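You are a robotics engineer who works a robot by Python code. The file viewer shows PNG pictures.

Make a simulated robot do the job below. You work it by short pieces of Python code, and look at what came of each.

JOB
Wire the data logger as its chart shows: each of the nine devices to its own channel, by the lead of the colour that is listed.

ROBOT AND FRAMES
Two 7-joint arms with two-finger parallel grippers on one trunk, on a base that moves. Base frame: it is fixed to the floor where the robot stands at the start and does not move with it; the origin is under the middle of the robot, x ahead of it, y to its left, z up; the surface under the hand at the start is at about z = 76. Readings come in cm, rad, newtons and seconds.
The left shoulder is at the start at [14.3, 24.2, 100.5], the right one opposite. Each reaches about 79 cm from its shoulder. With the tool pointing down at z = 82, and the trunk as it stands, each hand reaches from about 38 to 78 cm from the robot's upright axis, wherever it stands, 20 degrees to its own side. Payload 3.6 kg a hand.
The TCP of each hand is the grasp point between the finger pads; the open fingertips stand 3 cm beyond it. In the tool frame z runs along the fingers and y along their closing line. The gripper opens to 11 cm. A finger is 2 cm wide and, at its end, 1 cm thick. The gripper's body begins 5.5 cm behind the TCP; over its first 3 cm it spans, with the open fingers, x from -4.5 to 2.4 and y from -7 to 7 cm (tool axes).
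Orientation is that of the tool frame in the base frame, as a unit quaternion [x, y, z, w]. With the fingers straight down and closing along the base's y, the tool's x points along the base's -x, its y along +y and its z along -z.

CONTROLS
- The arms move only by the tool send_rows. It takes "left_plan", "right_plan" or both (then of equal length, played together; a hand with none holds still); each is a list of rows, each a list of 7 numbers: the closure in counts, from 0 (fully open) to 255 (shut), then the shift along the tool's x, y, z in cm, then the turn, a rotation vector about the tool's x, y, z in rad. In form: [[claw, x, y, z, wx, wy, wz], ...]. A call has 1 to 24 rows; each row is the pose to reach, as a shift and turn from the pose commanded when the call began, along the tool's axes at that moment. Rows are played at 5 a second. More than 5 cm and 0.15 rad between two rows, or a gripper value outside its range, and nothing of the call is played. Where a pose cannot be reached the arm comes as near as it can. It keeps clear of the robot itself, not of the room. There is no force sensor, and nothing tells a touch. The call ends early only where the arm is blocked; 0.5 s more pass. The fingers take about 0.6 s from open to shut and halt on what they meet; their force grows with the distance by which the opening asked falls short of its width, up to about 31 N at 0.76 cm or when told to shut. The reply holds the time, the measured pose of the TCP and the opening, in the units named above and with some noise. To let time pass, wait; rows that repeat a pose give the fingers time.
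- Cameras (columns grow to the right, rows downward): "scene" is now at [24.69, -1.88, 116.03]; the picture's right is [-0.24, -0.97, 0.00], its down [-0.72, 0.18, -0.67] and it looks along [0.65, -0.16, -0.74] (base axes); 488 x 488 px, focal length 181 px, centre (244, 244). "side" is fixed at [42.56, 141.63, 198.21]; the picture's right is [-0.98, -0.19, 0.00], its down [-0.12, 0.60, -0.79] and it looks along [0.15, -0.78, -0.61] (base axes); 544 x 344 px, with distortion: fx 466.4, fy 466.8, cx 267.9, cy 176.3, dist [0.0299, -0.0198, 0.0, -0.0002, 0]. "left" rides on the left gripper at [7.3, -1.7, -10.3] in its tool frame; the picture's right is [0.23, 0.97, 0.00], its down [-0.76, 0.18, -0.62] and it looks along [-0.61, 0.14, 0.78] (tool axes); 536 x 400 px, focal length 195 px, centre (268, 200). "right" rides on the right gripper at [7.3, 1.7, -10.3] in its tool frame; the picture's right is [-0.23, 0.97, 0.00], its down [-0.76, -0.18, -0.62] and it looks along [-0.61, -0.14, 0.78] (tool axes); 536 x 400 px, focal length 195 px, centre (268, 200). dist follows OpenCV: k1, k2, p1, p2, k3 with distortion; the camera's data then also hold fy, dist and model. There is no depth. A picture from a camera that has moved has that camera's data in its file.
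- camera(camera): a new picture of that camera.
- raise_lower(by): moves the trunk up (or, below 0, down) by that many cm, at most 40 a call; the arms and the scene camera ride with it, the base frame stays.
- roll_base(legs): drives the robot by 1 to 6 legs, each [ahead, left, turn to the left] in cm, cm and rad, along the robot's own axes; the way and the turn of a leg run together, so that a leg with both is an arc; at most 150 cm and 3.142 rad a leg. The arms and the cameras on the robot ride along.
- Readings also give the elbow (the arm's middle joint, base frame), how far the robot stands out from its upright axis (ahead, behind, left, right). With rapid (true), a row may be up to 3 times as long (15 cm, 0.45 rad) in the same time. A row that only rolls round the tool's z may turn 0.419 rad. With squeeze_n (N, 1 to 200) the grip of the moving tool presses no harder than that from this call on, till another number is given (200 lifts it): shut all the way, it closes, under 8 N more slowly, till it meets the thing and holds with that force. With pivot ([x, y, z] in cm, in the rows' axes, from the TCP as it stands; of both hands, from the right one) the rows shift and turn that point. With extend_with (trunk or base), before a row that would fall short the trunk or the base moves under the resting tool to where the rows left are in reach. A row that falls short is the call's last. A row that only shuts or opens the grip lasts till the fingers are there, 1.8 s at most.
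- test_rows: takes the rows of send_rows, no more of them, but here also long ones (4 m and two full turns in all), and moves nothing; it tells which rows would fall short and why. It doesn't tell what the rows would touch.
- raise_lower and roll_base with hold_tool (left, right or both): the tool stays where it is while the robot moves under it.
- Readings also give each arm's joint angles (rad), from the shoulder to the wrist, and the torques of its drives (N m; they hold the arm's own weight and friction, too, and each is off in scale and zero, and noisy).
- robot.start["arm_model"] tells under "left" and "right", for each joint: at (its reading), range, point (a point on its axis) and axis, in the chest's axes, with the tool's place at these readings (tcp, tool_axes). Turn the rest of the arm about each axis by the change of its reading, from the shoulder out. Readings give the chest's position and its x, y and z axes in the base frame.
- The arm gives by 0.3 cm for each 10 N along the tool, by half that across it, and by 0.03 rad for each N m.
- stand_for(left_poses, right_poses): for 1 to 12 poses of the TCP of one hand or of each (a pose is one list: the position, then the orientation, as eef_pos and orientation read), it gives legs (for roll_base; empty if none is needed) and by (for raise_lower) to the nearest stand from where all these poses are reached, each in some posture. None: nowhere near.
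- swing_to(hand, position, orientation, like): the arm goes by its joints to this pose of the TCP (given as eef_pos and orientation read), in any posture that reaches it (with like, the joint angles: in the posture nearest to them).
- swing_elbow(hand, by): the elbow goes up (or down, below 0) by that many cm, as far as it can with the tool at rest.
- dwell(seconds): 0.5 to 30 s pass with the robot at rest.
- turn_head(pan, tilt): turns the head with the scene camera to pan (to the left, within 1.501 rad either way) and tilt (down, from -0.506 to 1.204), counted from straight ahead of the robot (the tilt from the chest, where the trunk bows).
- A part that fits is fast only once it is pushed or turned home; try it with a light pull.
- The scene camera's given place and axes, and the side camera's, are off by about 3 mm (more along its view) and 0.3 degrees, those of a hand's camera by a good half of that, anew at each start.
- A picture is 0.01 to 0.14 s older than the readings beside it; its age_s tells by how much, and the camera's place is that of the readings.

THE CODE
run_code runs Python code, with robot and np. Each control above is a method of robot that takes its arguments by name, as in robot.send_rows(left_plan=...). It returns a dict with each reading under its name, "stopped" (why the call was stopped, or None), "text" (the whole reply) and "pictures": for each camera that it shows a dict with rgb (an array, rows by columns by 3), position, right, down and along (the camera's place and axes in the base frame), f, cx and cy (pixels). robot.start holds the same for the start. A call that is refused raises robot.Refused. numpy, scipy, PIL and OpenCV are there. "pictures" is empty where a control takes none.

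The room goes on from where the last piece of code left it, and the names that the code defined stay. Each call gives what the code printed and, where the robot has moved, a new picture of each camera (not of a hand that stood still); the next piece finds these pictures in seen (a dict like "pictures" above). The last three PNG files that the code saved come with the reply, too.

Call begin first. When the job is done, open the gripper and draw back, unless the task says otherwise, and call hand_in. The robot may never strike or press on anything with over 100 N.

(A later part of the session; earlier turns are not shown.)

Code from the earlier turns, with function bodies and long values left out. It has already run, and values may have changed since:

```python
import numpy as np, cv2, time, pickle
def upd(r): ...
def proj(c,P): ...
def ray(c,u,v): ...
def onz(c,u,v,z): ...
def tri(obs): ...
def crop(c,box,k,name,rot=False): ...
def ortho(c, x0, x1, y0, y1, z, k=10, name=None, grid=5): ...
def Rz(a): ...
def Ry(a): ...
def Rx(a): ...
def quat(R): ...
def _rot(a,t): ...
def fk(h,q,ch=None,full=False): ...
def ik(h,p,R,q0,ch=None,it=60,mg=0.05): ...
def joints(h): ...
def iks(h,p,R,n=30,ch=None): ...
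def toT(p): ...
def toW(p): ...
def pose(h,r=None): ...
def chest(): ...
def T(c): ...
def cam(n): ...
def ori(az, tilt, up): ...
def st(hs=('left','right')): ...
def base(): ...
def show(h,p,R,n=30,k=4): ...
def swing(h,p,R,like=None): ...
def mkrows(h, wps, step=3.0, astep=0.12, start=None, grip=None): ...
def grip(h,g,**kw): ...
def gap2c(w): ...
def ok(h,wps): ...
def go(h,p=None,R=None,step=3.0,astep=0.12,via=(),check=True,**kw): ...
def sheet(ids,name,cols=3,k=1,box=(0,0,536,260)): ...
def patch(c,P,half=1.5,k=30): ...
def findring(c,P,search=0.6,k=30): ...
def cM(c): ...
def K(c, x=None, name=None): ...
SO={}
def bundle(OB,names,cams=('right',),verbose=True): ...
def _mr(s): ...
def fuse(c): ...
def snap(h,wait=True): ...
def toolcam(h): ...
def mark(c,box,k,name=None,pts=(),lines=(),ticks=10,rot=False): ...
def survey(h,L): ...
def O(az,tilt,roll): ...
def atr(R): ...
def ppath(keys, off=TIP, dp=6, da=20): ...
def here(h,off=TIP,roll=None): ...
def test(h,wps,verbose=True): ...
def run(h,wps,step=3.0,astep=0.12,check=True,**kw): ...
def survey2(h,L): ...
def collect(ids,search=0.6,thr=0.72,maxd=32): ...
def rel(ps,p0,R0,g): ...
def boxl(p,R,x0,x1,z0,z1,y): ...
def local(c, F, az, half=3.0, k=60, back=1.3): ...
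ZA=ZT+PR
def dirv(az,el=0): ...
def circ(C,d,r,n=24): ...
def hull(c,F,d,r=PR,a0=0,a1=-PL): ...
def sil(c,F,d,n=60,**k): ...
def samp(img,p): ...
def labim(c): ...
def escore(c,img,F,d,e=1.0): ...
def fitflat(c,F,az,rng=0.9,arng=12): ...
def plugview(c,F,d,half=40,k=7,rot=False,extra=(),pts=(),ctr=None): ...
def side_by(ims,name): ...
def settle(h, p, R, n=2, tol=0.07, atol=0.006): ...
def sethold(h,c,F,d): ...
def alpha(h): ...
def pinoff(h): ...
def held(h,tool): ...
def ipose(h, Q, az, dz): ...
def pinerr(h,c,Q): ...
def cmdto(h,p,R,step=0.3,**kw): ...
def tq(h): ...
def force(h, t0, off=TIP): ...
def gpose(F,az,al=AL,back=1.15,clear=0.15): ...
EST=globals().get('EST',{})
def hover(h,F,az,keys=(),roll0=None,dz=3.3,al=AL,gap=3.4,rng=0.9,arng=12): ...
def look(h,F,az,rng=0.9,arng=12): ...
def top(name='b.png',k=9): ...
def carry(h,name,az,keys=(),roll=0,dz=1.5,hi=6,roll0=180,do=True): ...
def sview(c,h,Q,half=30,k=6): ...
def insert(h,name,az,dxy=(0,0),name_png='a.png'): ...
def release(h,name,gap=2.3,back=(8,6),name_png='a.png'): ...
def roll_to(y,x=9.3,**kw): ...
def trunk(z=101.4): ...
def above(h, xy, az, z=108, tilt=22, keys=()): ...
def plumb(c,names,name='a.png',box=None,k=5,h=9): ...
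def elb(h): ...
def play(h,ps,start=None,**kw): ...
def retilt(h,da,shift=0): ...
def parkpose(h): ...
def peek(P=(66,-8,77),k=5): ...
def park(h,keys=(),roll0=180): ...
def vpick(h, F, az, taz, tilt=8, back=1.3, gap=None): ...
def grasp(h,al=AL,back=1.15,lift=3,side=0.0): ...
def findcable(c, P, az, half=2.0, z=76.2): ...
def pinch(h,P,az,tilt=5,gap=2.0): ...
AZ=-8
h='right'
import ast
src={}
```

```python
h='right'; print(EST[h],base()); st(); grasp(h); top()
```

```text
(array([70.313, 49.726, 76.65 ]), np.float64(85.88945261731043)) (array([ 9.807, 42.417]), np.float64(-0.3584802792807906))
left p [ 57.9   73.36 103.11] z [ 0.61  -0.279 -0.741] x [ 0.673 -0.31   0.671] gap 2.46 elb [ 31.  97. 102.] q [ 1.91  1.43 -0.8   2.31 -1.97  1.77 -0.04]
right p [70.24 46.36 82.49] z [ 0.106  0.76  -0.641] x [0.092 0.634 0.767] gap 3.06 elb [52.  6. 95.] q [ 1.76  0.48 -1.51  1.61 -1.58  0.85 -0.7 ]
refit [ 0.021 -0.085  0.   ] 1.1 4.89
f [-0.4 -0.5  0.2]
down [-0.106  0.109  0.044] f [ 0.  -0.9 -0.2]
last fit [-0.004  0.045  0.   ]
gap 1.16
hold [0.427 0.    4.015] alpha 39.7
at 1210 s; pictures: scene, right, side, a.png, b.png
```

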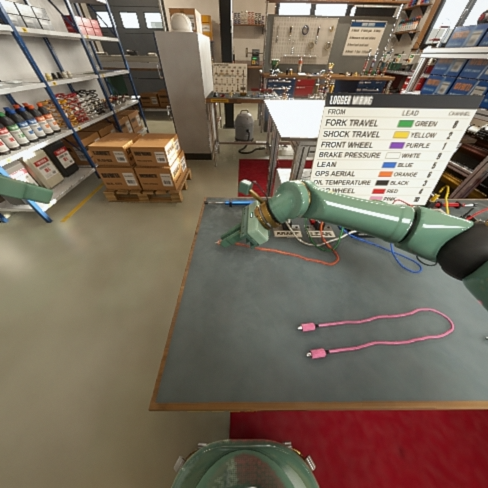

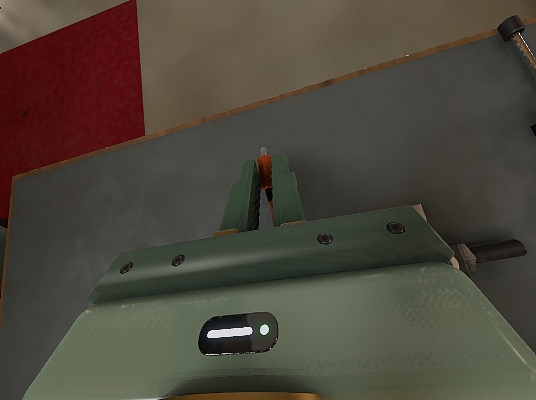

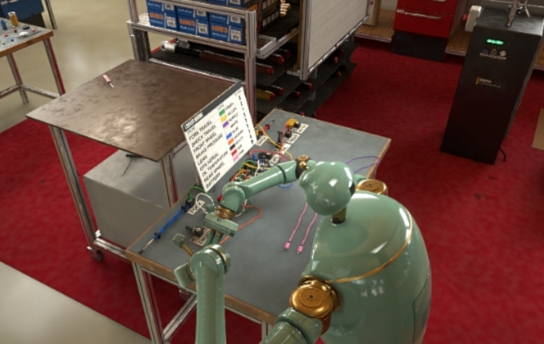

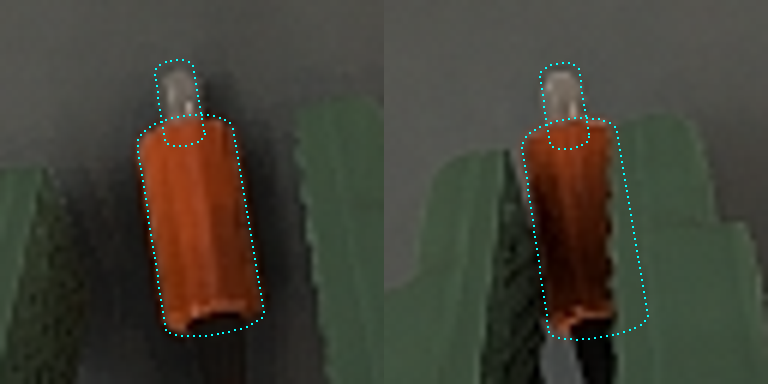

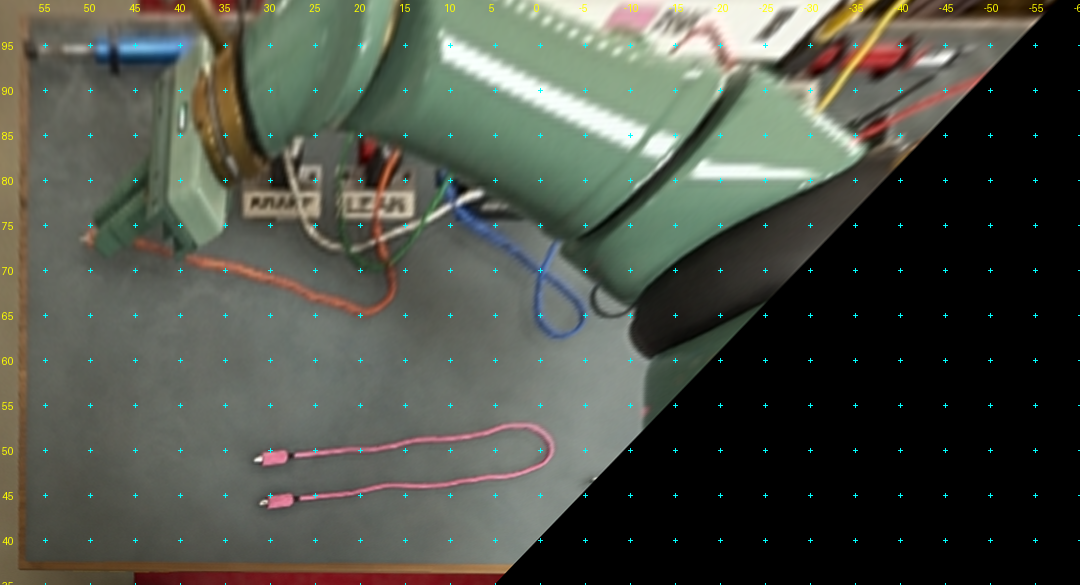

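```python
run(h,ppath([here(h,roll=180),([67,46,88],[80,50,180]),([60,36,93],[55,50,180])]),step=2.5); st([h]); roll_to(20); top()
```

```text
right p [58.47 34.19 94.96] z [ 0.441  0.627 -0.642] x [0.37  0.525 0.766] gap 1.16 elb [ 42.  -7. 104.] q [ 2.09  1.01 -1.47  2.42 -2.08  1.03  0.34]
base (array([ 9.163, 19.612]), np.float64(-0.2438887202546276))
at 1216 s; pictures: scene, right, left, side, b.png
```

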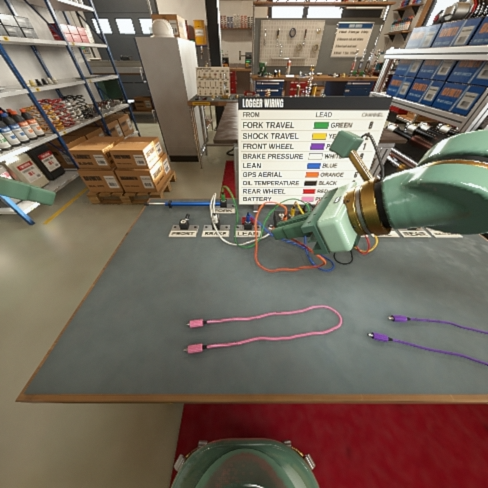

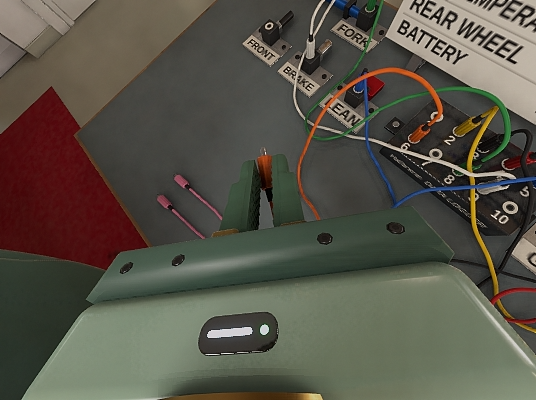

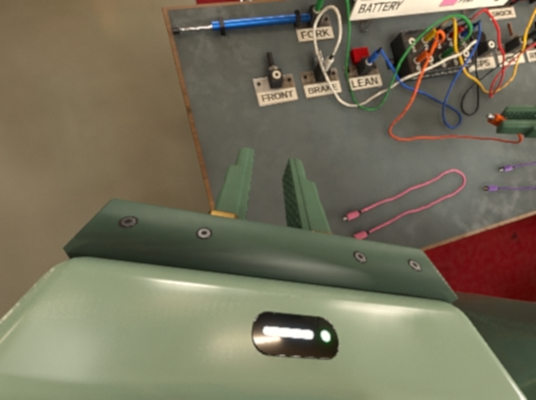

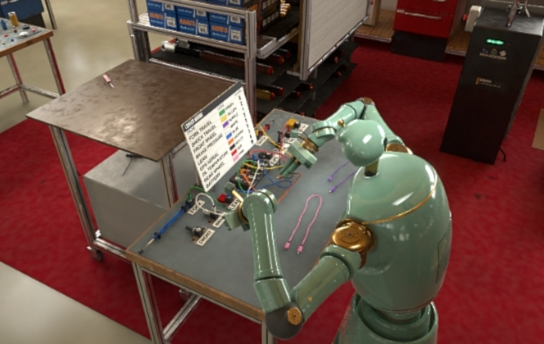

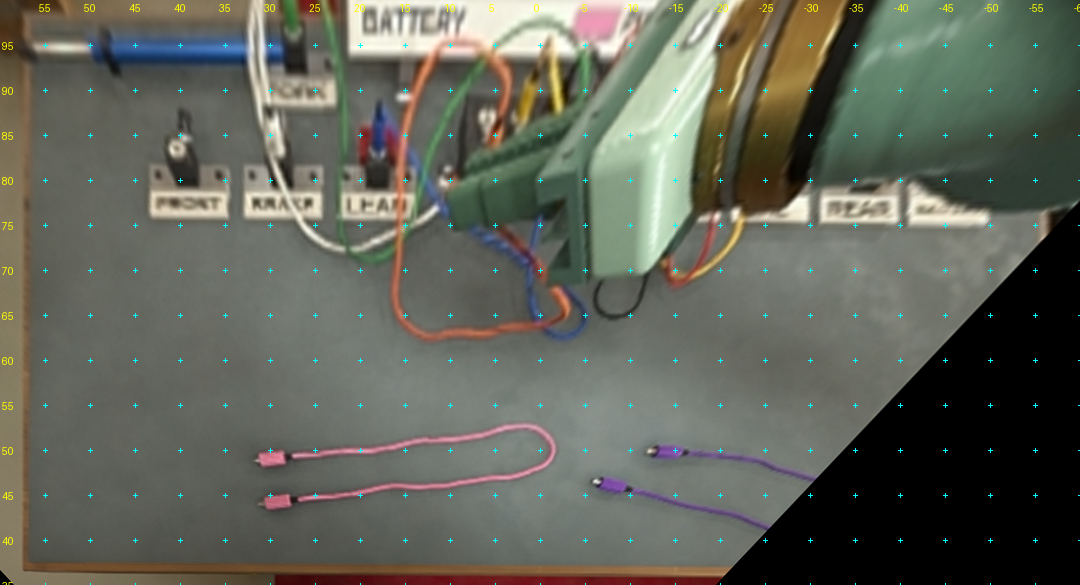

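```python
roll_to(3); trunk(); st([h]); al=alpha(h)
for roll in (0,360):
    for az in (-10,0,10,20,30):
        k=[([64,-10,95],[25,50,180]),([66,-13,95],[az,al,roll])]
        print(roll,az,carry(h,'GPS',az,k,roll=roll,hi=10,do=False))
top()
```

```text
base (array([9.36 , 2.768]), np.float64(0.04259017731078529))
chest [ 21.733   2.978 101.48 ]
right p [58.12 -5.1  95.57] z [ 0.435  0.633 -0.64 ] x [0.365 0.526 0.768] gap 1.16 elb [ 44. -45. 104.] q [ 2.1   0.96 -1.48  2.39 -2.08  1.05  0.35]
0 -10 True
0 0 True
0 10 True
0 20 True
0 30 True
right hand would fall short: row 10, 11, 12, 13, 14, 15, 16 (row 10: joint 5, 7 at its end (1 is at the shoulder); short by 0.6 cm and 0.436 rad; another posture of the arm reaches the last pose; with extend_with the robot looks for a place from which the rows are in reach)
360 -10 False
right hand would fall short: row 10, 11, 12, 13, 14, 15, 16 (row 10: joint 5, 7 at its end (1 is at the shoulder); short by 0.3 cm and 0.227 rad; another posture of the arm reaches the last pose; with extend_with the robot looks for a place from which the rows are in reach)
360 0 False
right hand would fall short: row 11, 12, 13, 14, 15, 16 (row 11: joint 5, 7 at its end (1 is at the shoulder); short by 0.6 cm and 0.384 rad; another posture of the arm reaches the last pose; with extend_with the robot looks for a place from which the rows are in reach)
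360 10 False
right hand would fall short: row 11, 12 (row 11: joint 5, 7 at its end (1 is at the shoulder); short by 0.1 cm and 0.087 rad; another posture of the arm reaches the last pose; with extend_with the robot looks for a place from which the rows are in reach)
360 20 False
360 30 True
at 1218 s; pictures: scene, right, left, side, b.png
```

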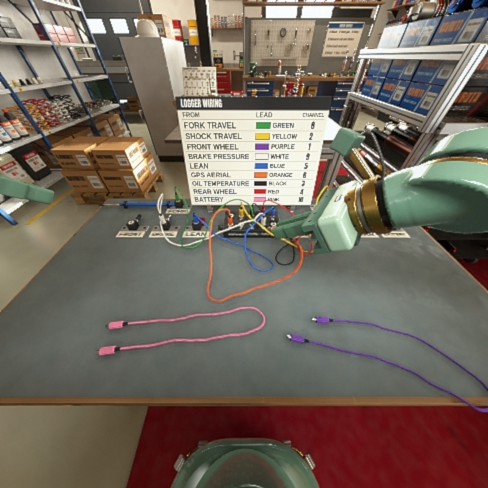

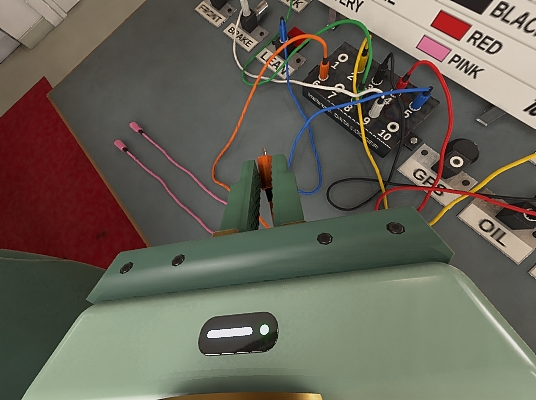

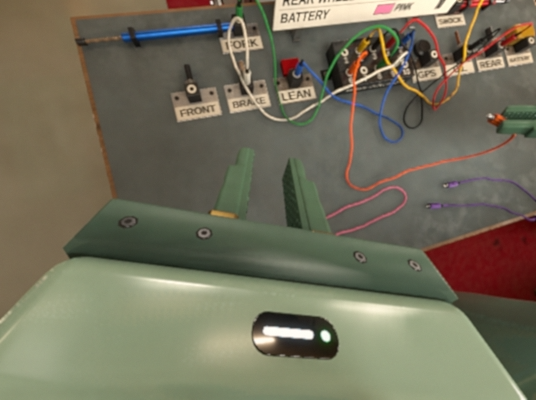

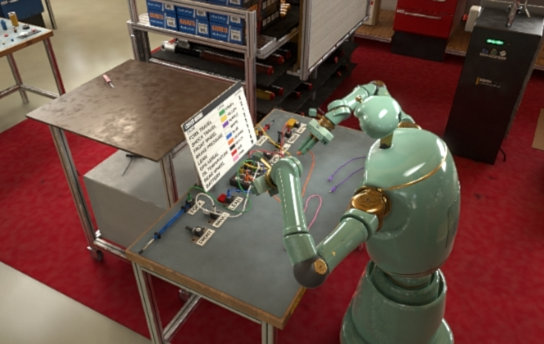

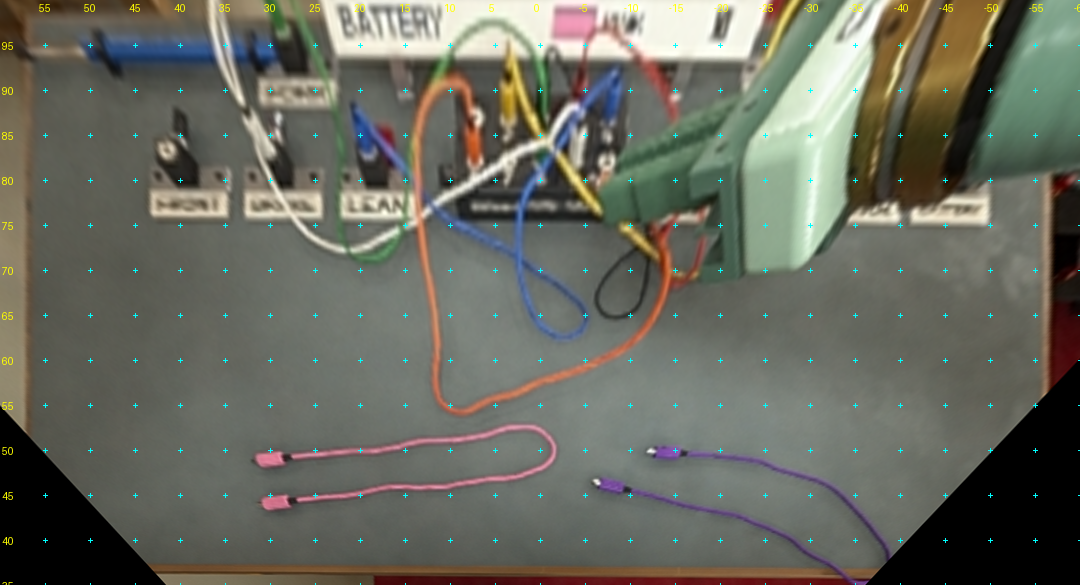

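```python
az=5; k=[([64,-10,95],[25,50,180]),([66,-13,95],[az,al,0])]
c=carry(h,'GPS',az,k,roll=0,hi=13,dz=8); Q=SO['GPS']
plumb(c,['GPS'],'a.png',k=6); top()
```

```text
right p [ 77.72 -15.79  91.01] z [ 0.64   0.053 -0.766] x [-0.763 -0.067 -0.643] gap 1.16 elb [ 47. -39. 110.] q [ 2.37  0.68 -2.01  1.77 -2.22  1.16 -2.31]
pin [0.091 0.209 7.948]
at 1233 s; pictures: scene, right, side, a.png, b.png
```

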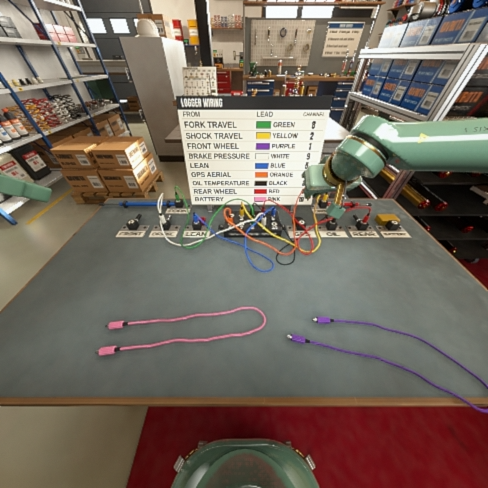

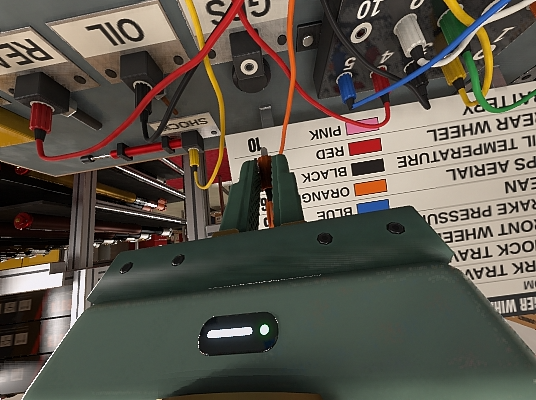

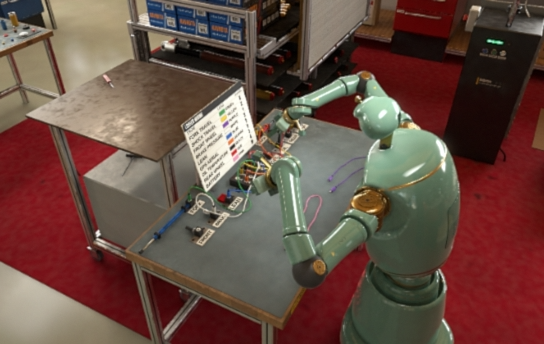

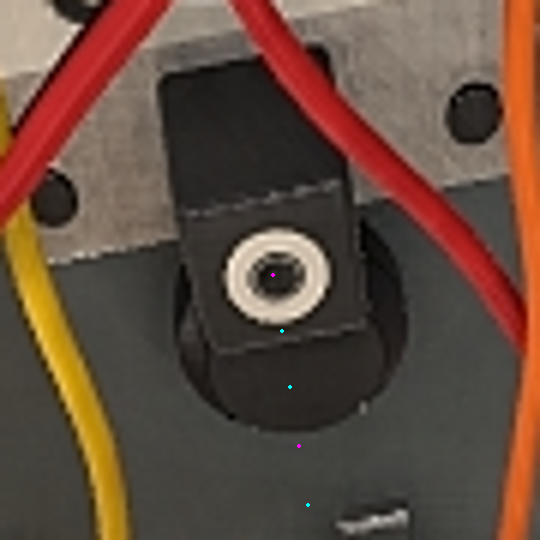

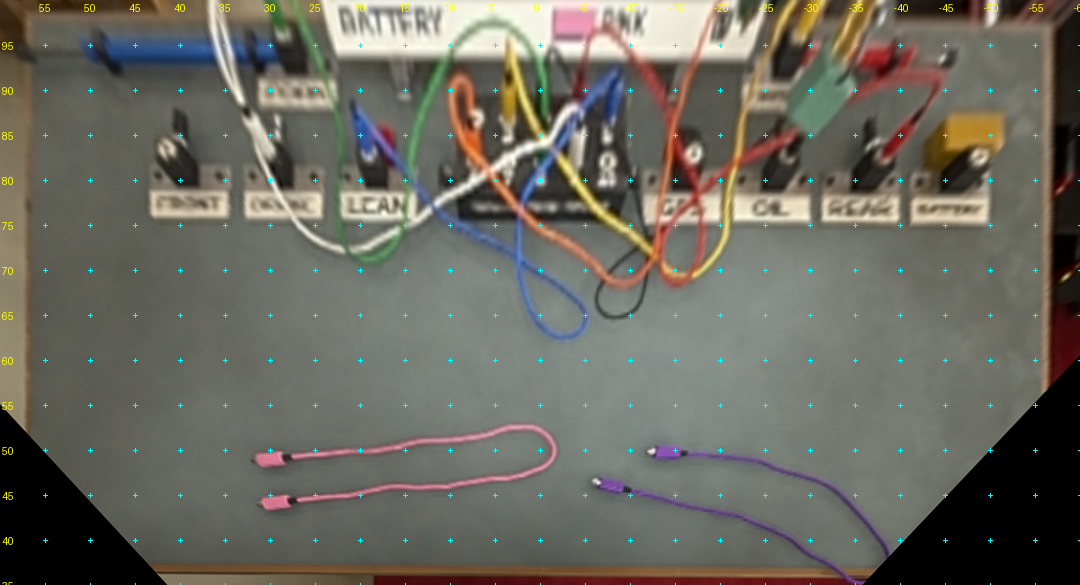

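```python
ims=[]
for dz in (4,1.3):
    go(h,*ipose(h,Q,az,dz),step=1); c=snap(h); print(pinerr(h,c,Q)); ims.append(sview(c,h,Q,half=45,k=5))
side_by(ims,'a.png')
```

```text
[-0.029 -0.066  4.211]
[-0.047  0.13   1.098]
at 1236 s; pictures: scene, right, side, a.png
```

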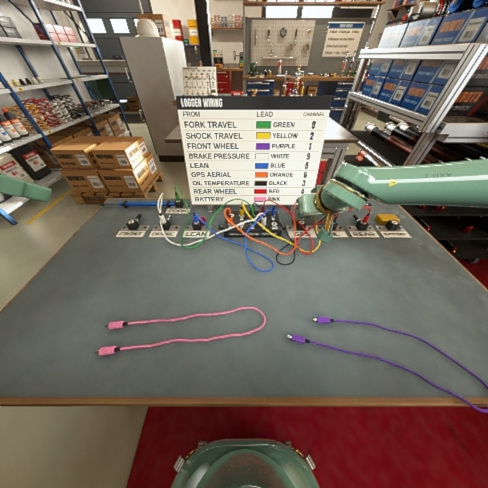

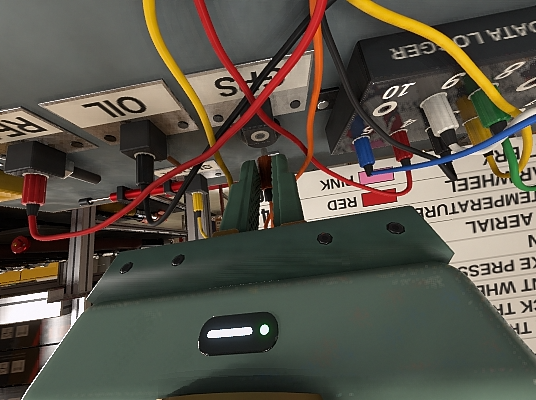

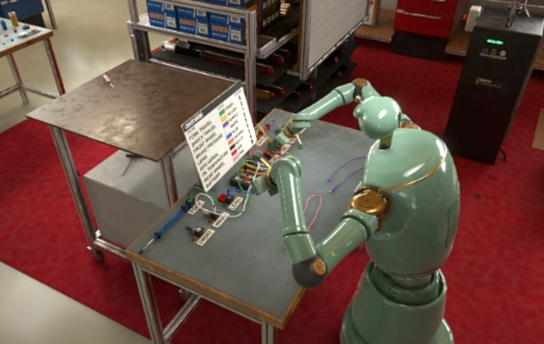

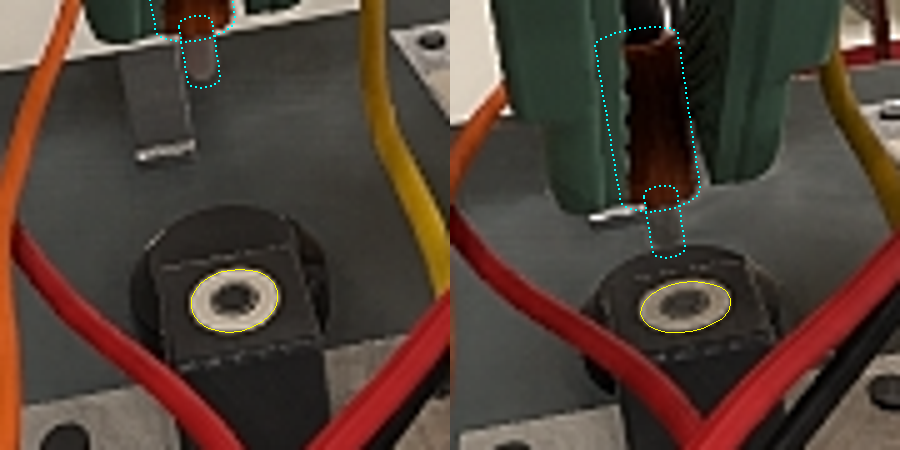

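```python
if insert(h,'GPS',az): release(h,'GPS',gap=2.6,back=(3,10))
```

```text
above [ 0.011 -0.06   0.557] ring (array([-0.058, -0.071,  0.   ]), 0.92)
   0.0 [-0.027 -0.091  0.01 ] [ 0.9  0.6 -0.9]
   -0.4 [ 0.059 -0.03  -0.167] [1.8 0.1 2.1]
   -0.8 [ 0.08  -0.055 -0.44 ] [-0.2 -0.1  5.2]
   -1.2 [ 0.01  -0.044 -0.549] [-1.2 -1.3  9.8]
   -1.6 [ 0.101  0.009 -1.002] [-1.3 -1.4  9.5]
   -1.9 [ 0.068  0.079 -1.023] [-1.5 -1.2 15.1]
pull [-0.005  0.029 -0.988] [-2.2  0.8 -7.3]
push [ 0.025  0.03  -0.993] [-3.1 -1.6  9.4]
seated
at 1255 s; pictures: scene, right, side, a.png
```

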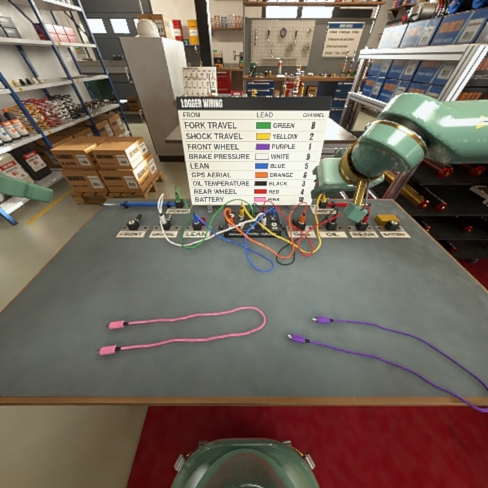

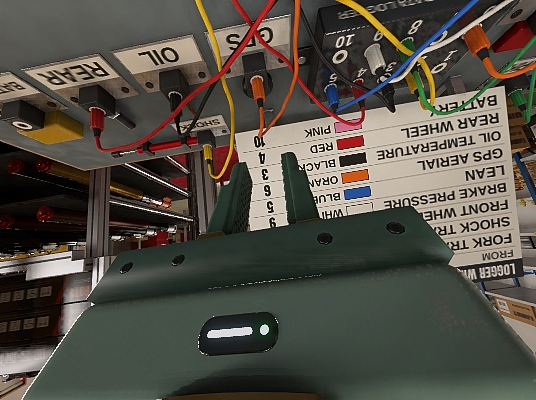

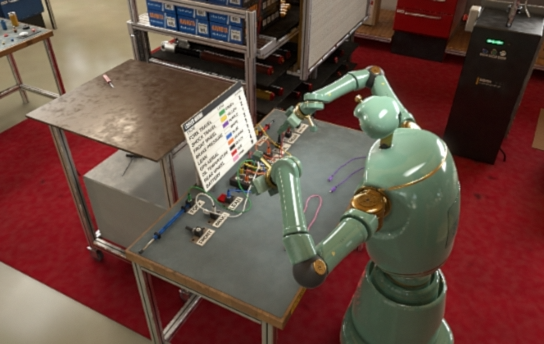

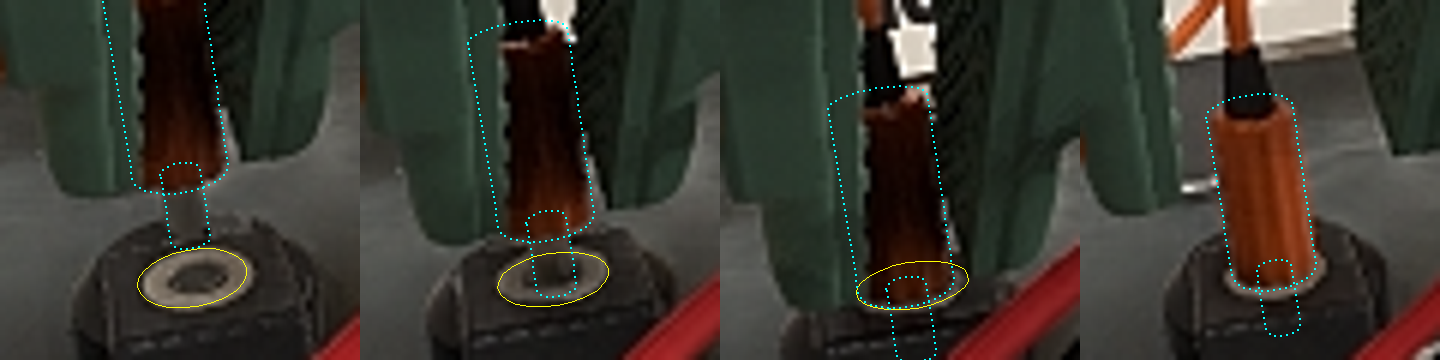

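```python
run(h,ppath([here(h,roll=0),([68,-15,98],[10,42,0]),([66,-12,100],[20,42,180])])); st([h])
c=above(h,SO['10'][:2]+[-1,0],10,z=110,tilt=22); plumb(c,['10','1'],'a.png',k=6); top()
```

```text
right p [ 64.13 -12.96 102.31] z [ 0.626  0.227 -0.746] x [0.7   0.258 0.666] gap 2.56 elb [ 43. -44. 109.] q [ 2.3   0.9  -1.43  2.17 -2.22  1.65  0.49]
at 1265 s; pictures: scene, right, side, a.png, b.png
```

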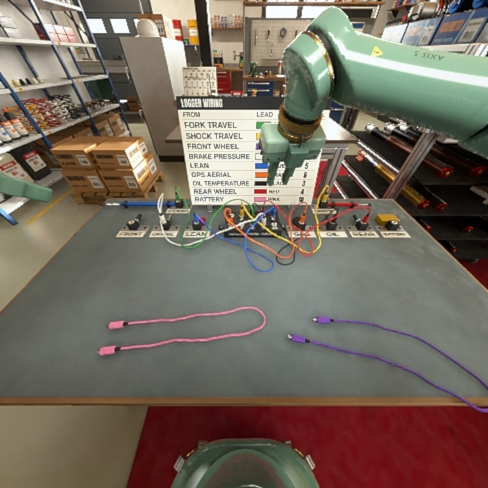

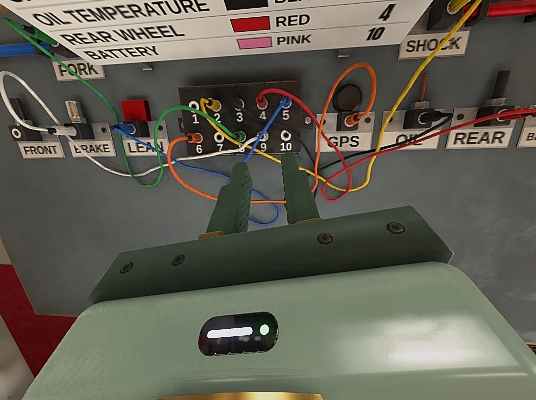

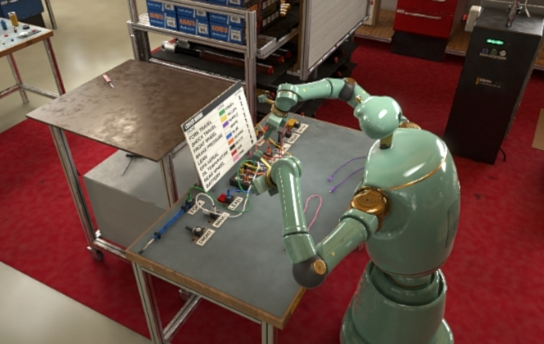

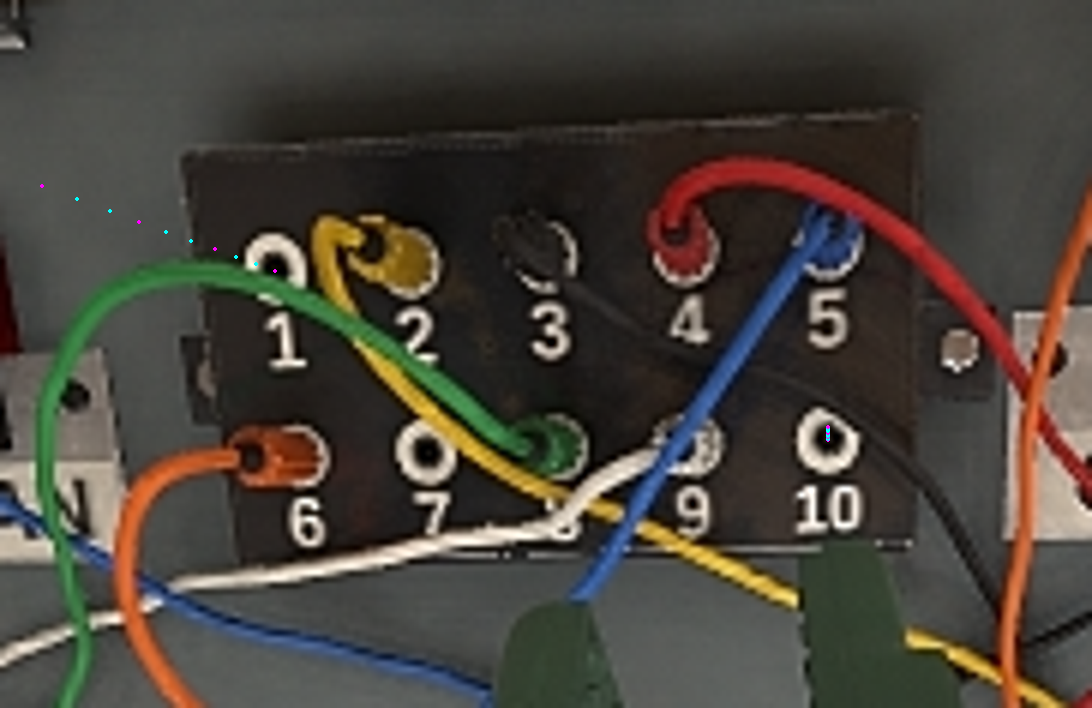

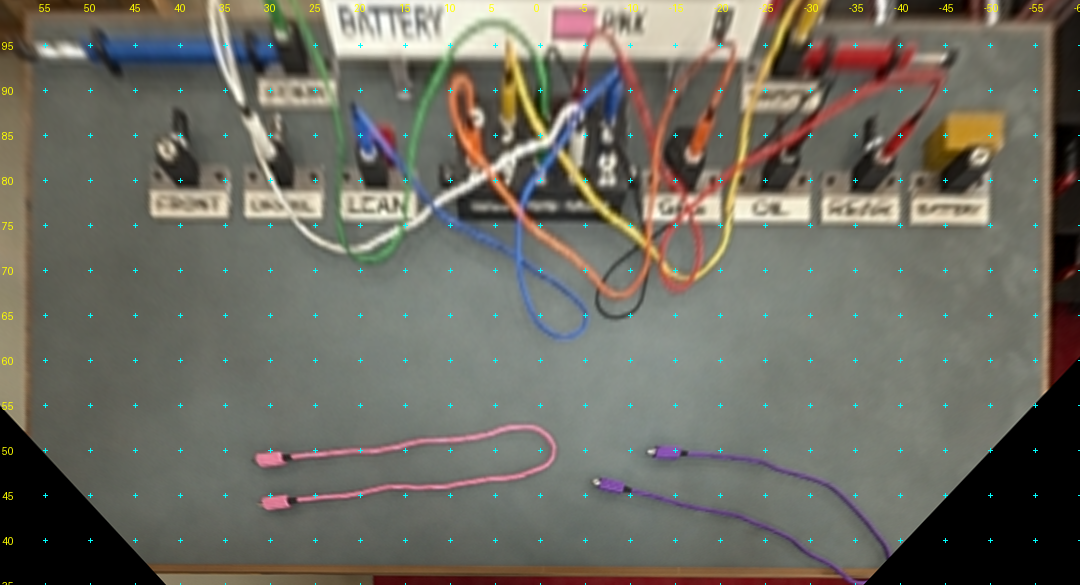

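```python
c10=c
c=above(h,[81.5,7],15,z=110,tilt=22); c1v=c; plumb(c,['1','6'],'a.png',k=7); print(c['position'])
```

```text
[ 81.596   6.862 110.115]
at 1267 s; pictures: scene, right, side, a.png
```

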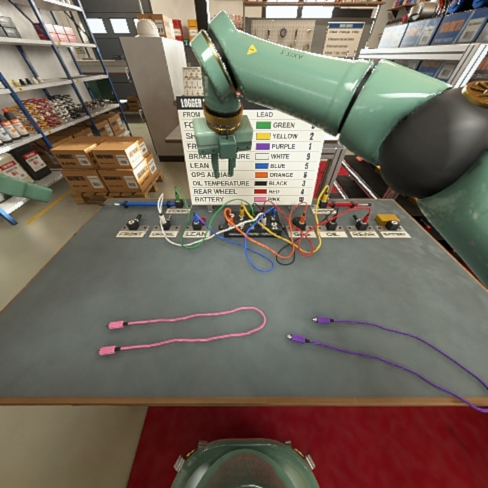

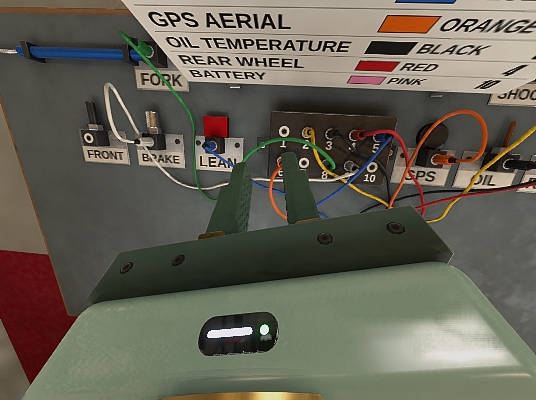

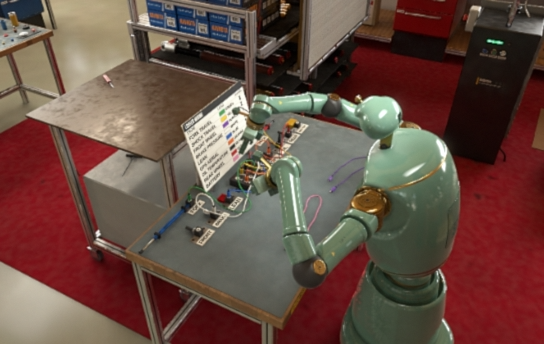

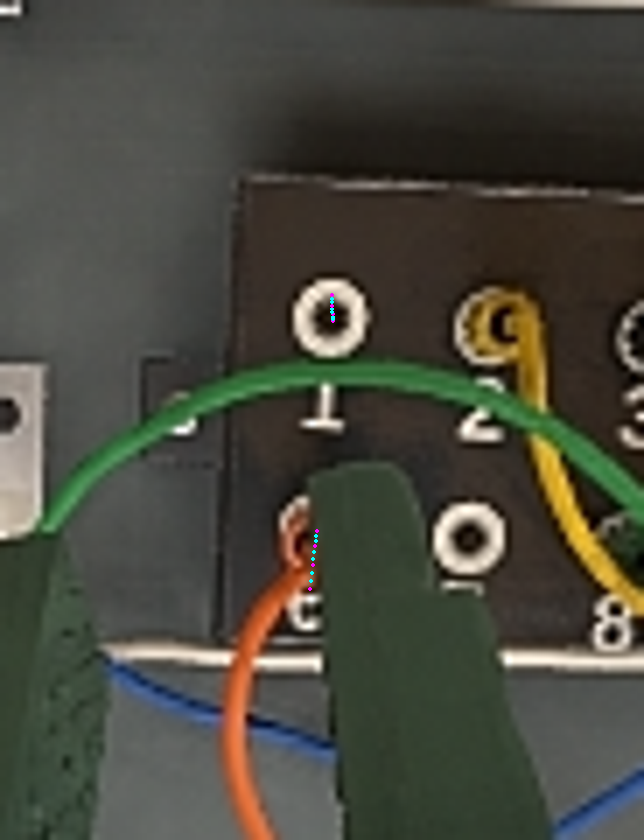

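```python
run(h,ppath([here(h,roll=180),([66,0,100],[30,35,180]),([62,-10,97],[60,45,180])]))
roll_to(-3,x=2); trunk(); top(); st()
r=hover(h,np.array([49.8,-12.8,ZA]),88,keys=[([52,-14,92],[85,50,180])],roll0=180,gap=3.0,rng=1.2); print(r if r is None else EST[h])
```

```text
base (array([ 1.826, -2.555]), np.float64(-0.07200138171537773))
chest [ 14.308  -2.647 101.28 ]
left p [ 49.86  28.48 103.89] z [ 0.61  -0.277 -0.742] x [ 0.675 -0.309  0.67 ] gap 2.46 elb [ 22.  52. 102.] q [ 1.86  1.45 -0.8   2.28 -1.96  1.74 -0.07]
right p [ 53.65 -17.59  99.26] z [ 0.355  0.615 -0.704] x [0.35  0.611 0.71 ] gap 2.56 elb [ 33. -53. 102.] q [ 2.    1.07 -1.23  2.18 -1.74  1.3  -0.25]
plug [ 49.669 -12.335  76.65 ] az 87.5 score 4.98
right p [ 49.61 -16.3   82.42] z [ 0.024  0.765 -0.643] x [0.024 0.643 0.766] gap 3.07 elb [ 31. -54.  95.] q [ 1.54  1.11 -1.34  2.15 -1.49  0.99 -1.  ]
(array([ 49.669, -12.335,  76.65 ]), np.float64(87.47309528255842))
at 1275 s; pictures: scene, right, left, side, b.png, a.png
```

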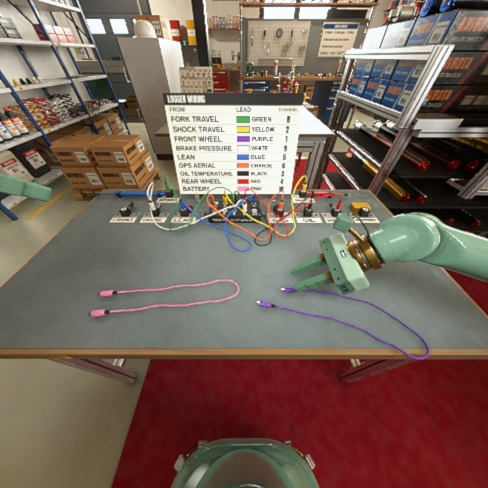

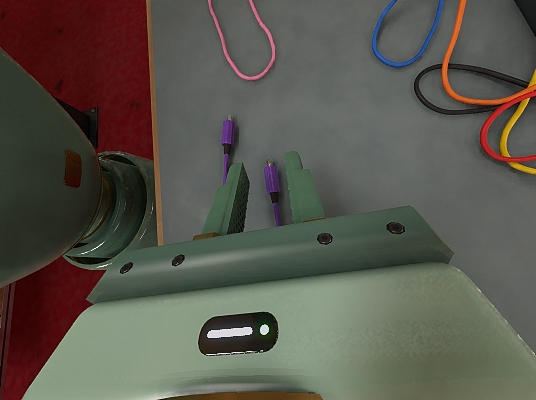

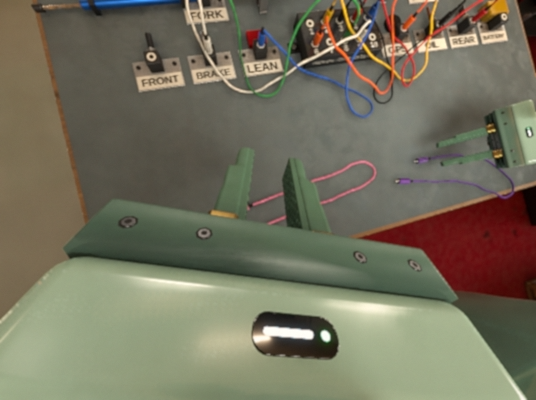

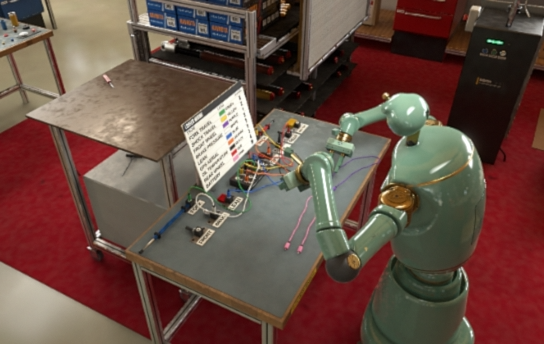

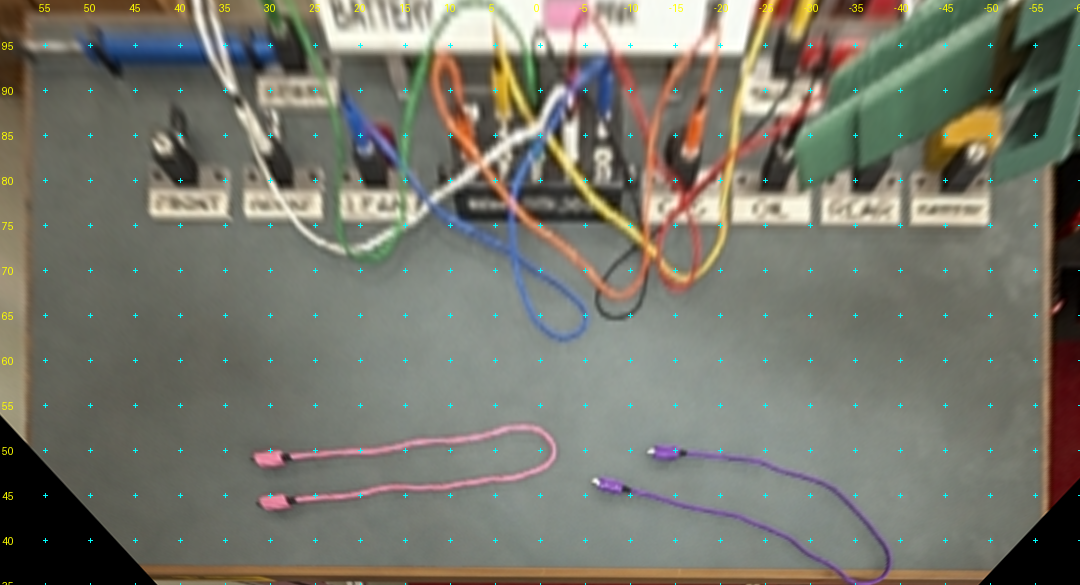

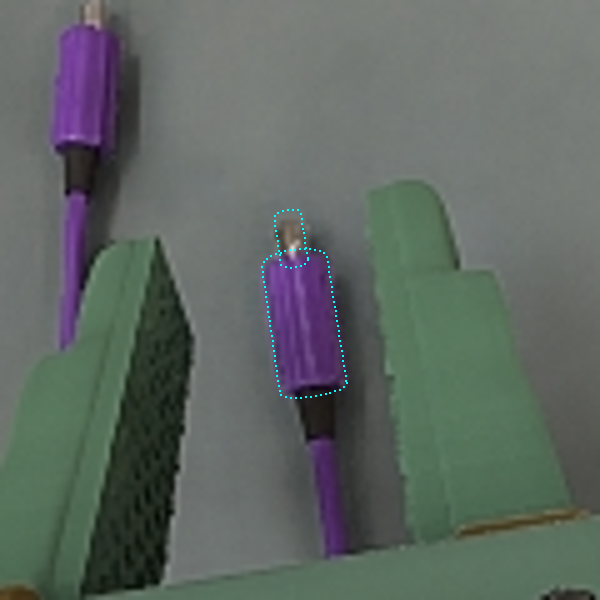

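```python
grasp(h); run(h,ppath([here(h,roll=180),([58,-10,84],[80,50,180]),([60,-6,92],[60,50,180])]),step=2); top(); st([h])
```

```text
refit [-0.083  0.028  0.   ] -0.3 4.61
f [-0.2 -0.2  0.4]
down [-0.082 -0.016 -0.097] f [-0.3 -0.2 -0.2]
last fit [-0.072 -0.089  0.   ]
gap 1.2
hold [0.614 0.    3.95 ] alpha 40.1
right p [58.91 -7.85 94.  ] z [ 0.385  0.668 -0.637] x [0.318 0.552 0.771] gap 1.2 elb [ 40. -47.  99.] q [ 1.88  0.77 -1.33  2.04 -2.01  1.08 -0.01]
at 1288 s; pictures: scene, right, side, a.png, b.png
```

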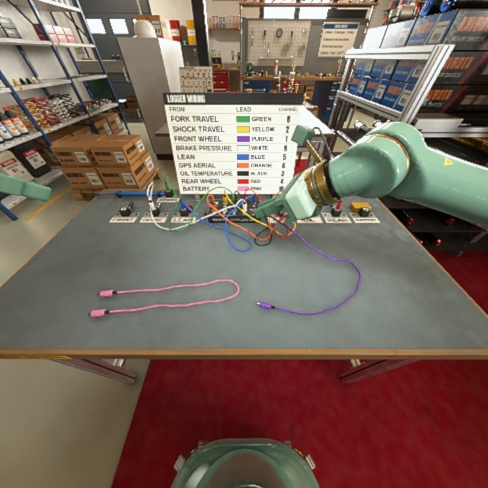

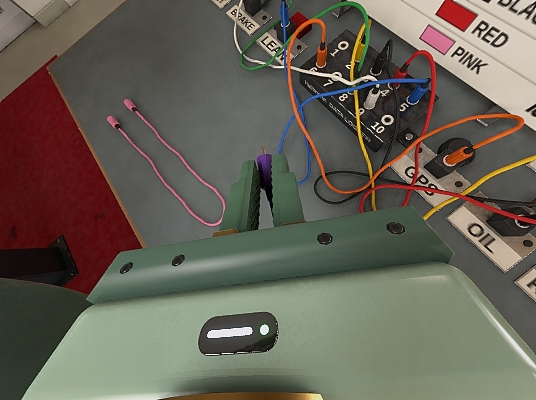

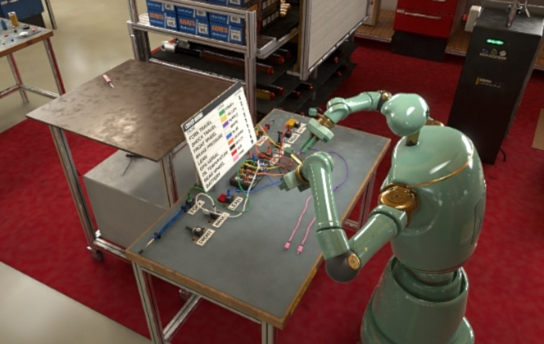

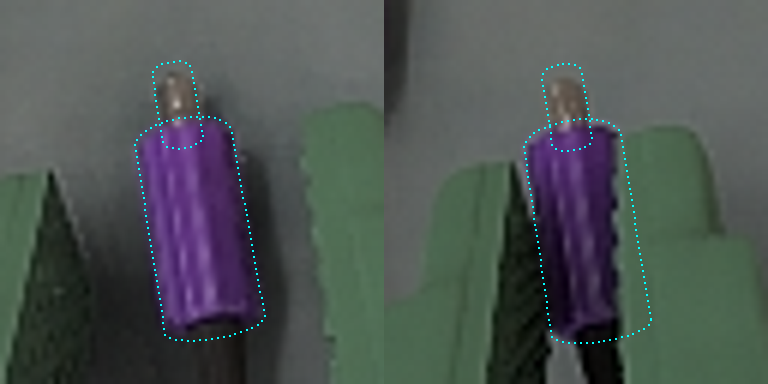

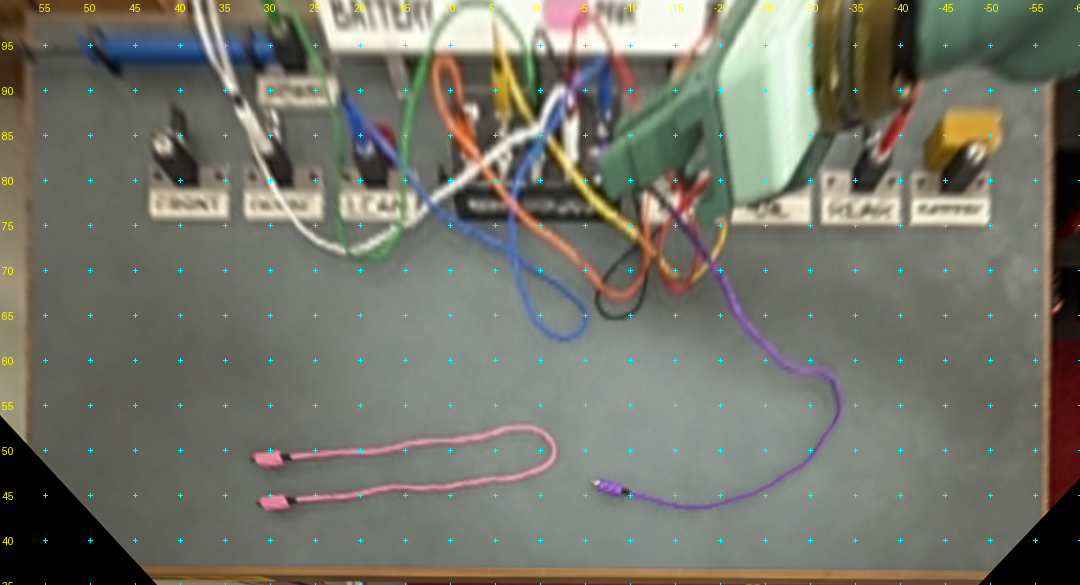

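```python
run(h,ppath([here(h,roll=180),([56,-4,94],[50,50,180])]),step=2)
roll_to(26); trunk(); st([h]); al=alpha(h); Q=SO['1']
for roll in (0,):
    for az in (-25,-15,-5,5):
        k=[([66,16,97],[20,48,180]),([68,14,98],[az,al,roll])]
        print(roll,az,carry(h,'1',az,k,roll=roll,hi=14,do=False))
top()
```

```text
base (array([ 9.265, 25.535]), np.float64(-0.4157760587938739))
chest [ 21.904  25.438 101.33 ]
right p [62.15 22.32 96.07] z [ 0.494  0.586 -0.642] x [0.413 0.492 0.767] gap 1.2 elb [ 49. -17. 102.] q [ 1.97  0.71 -1.34  2.23 -2.31  1.27  0.41]
0 -25 True
0 -15 True
0 -5 True
0 5 True
at 1291 s; pictures: scene, right, left, side, b.png
```

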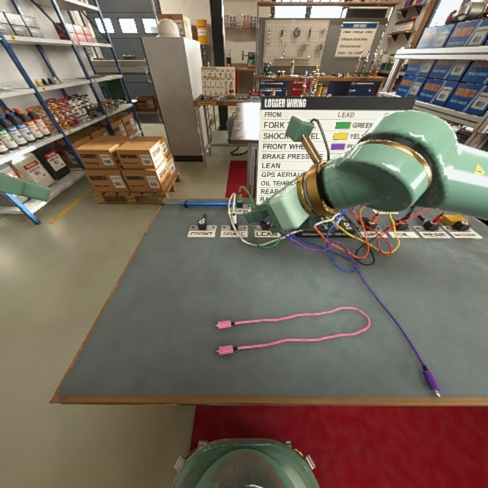

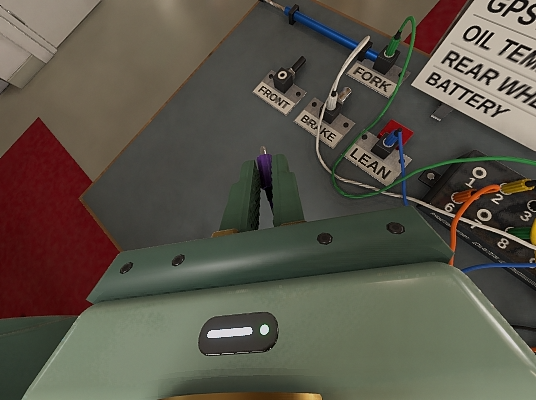

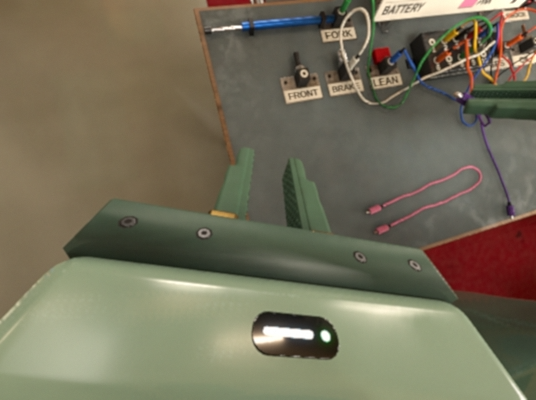

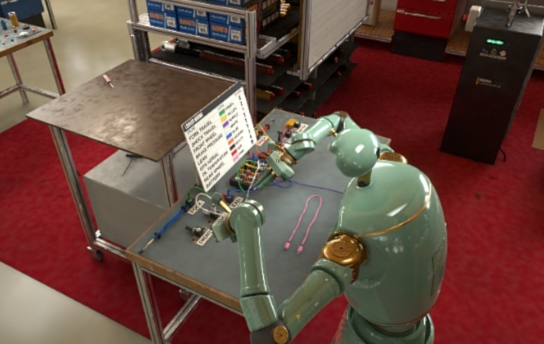

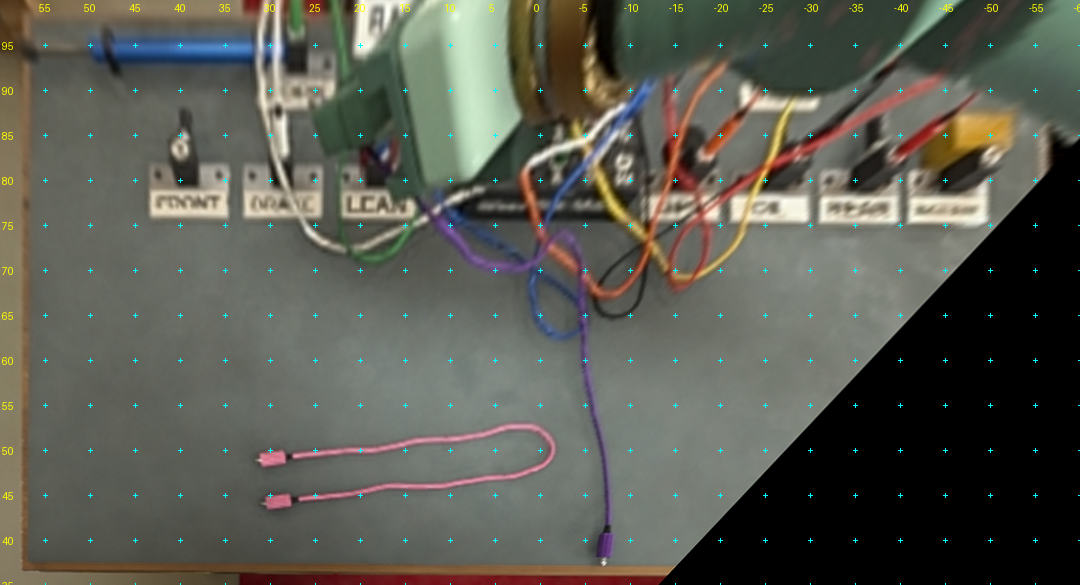

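```python
run(h,ppath([here(h,roll=180),([70,18,104],[35,50,180]),([72,8,114],[25,50,180])]),step=1.5); top(); st([h])
```

```text
right p [ 69.83   7.28 116.22] z [ 0.694  0.318 -0.646] x [0.585 0.274 0.764] gap 1.2 elb [ 44. -19. 112.] q [ 2.4   0.81 -1.26  1.74 -2.1   1.69  0.08]
at 1298 s; pictures: scene, right, side, b.png
```

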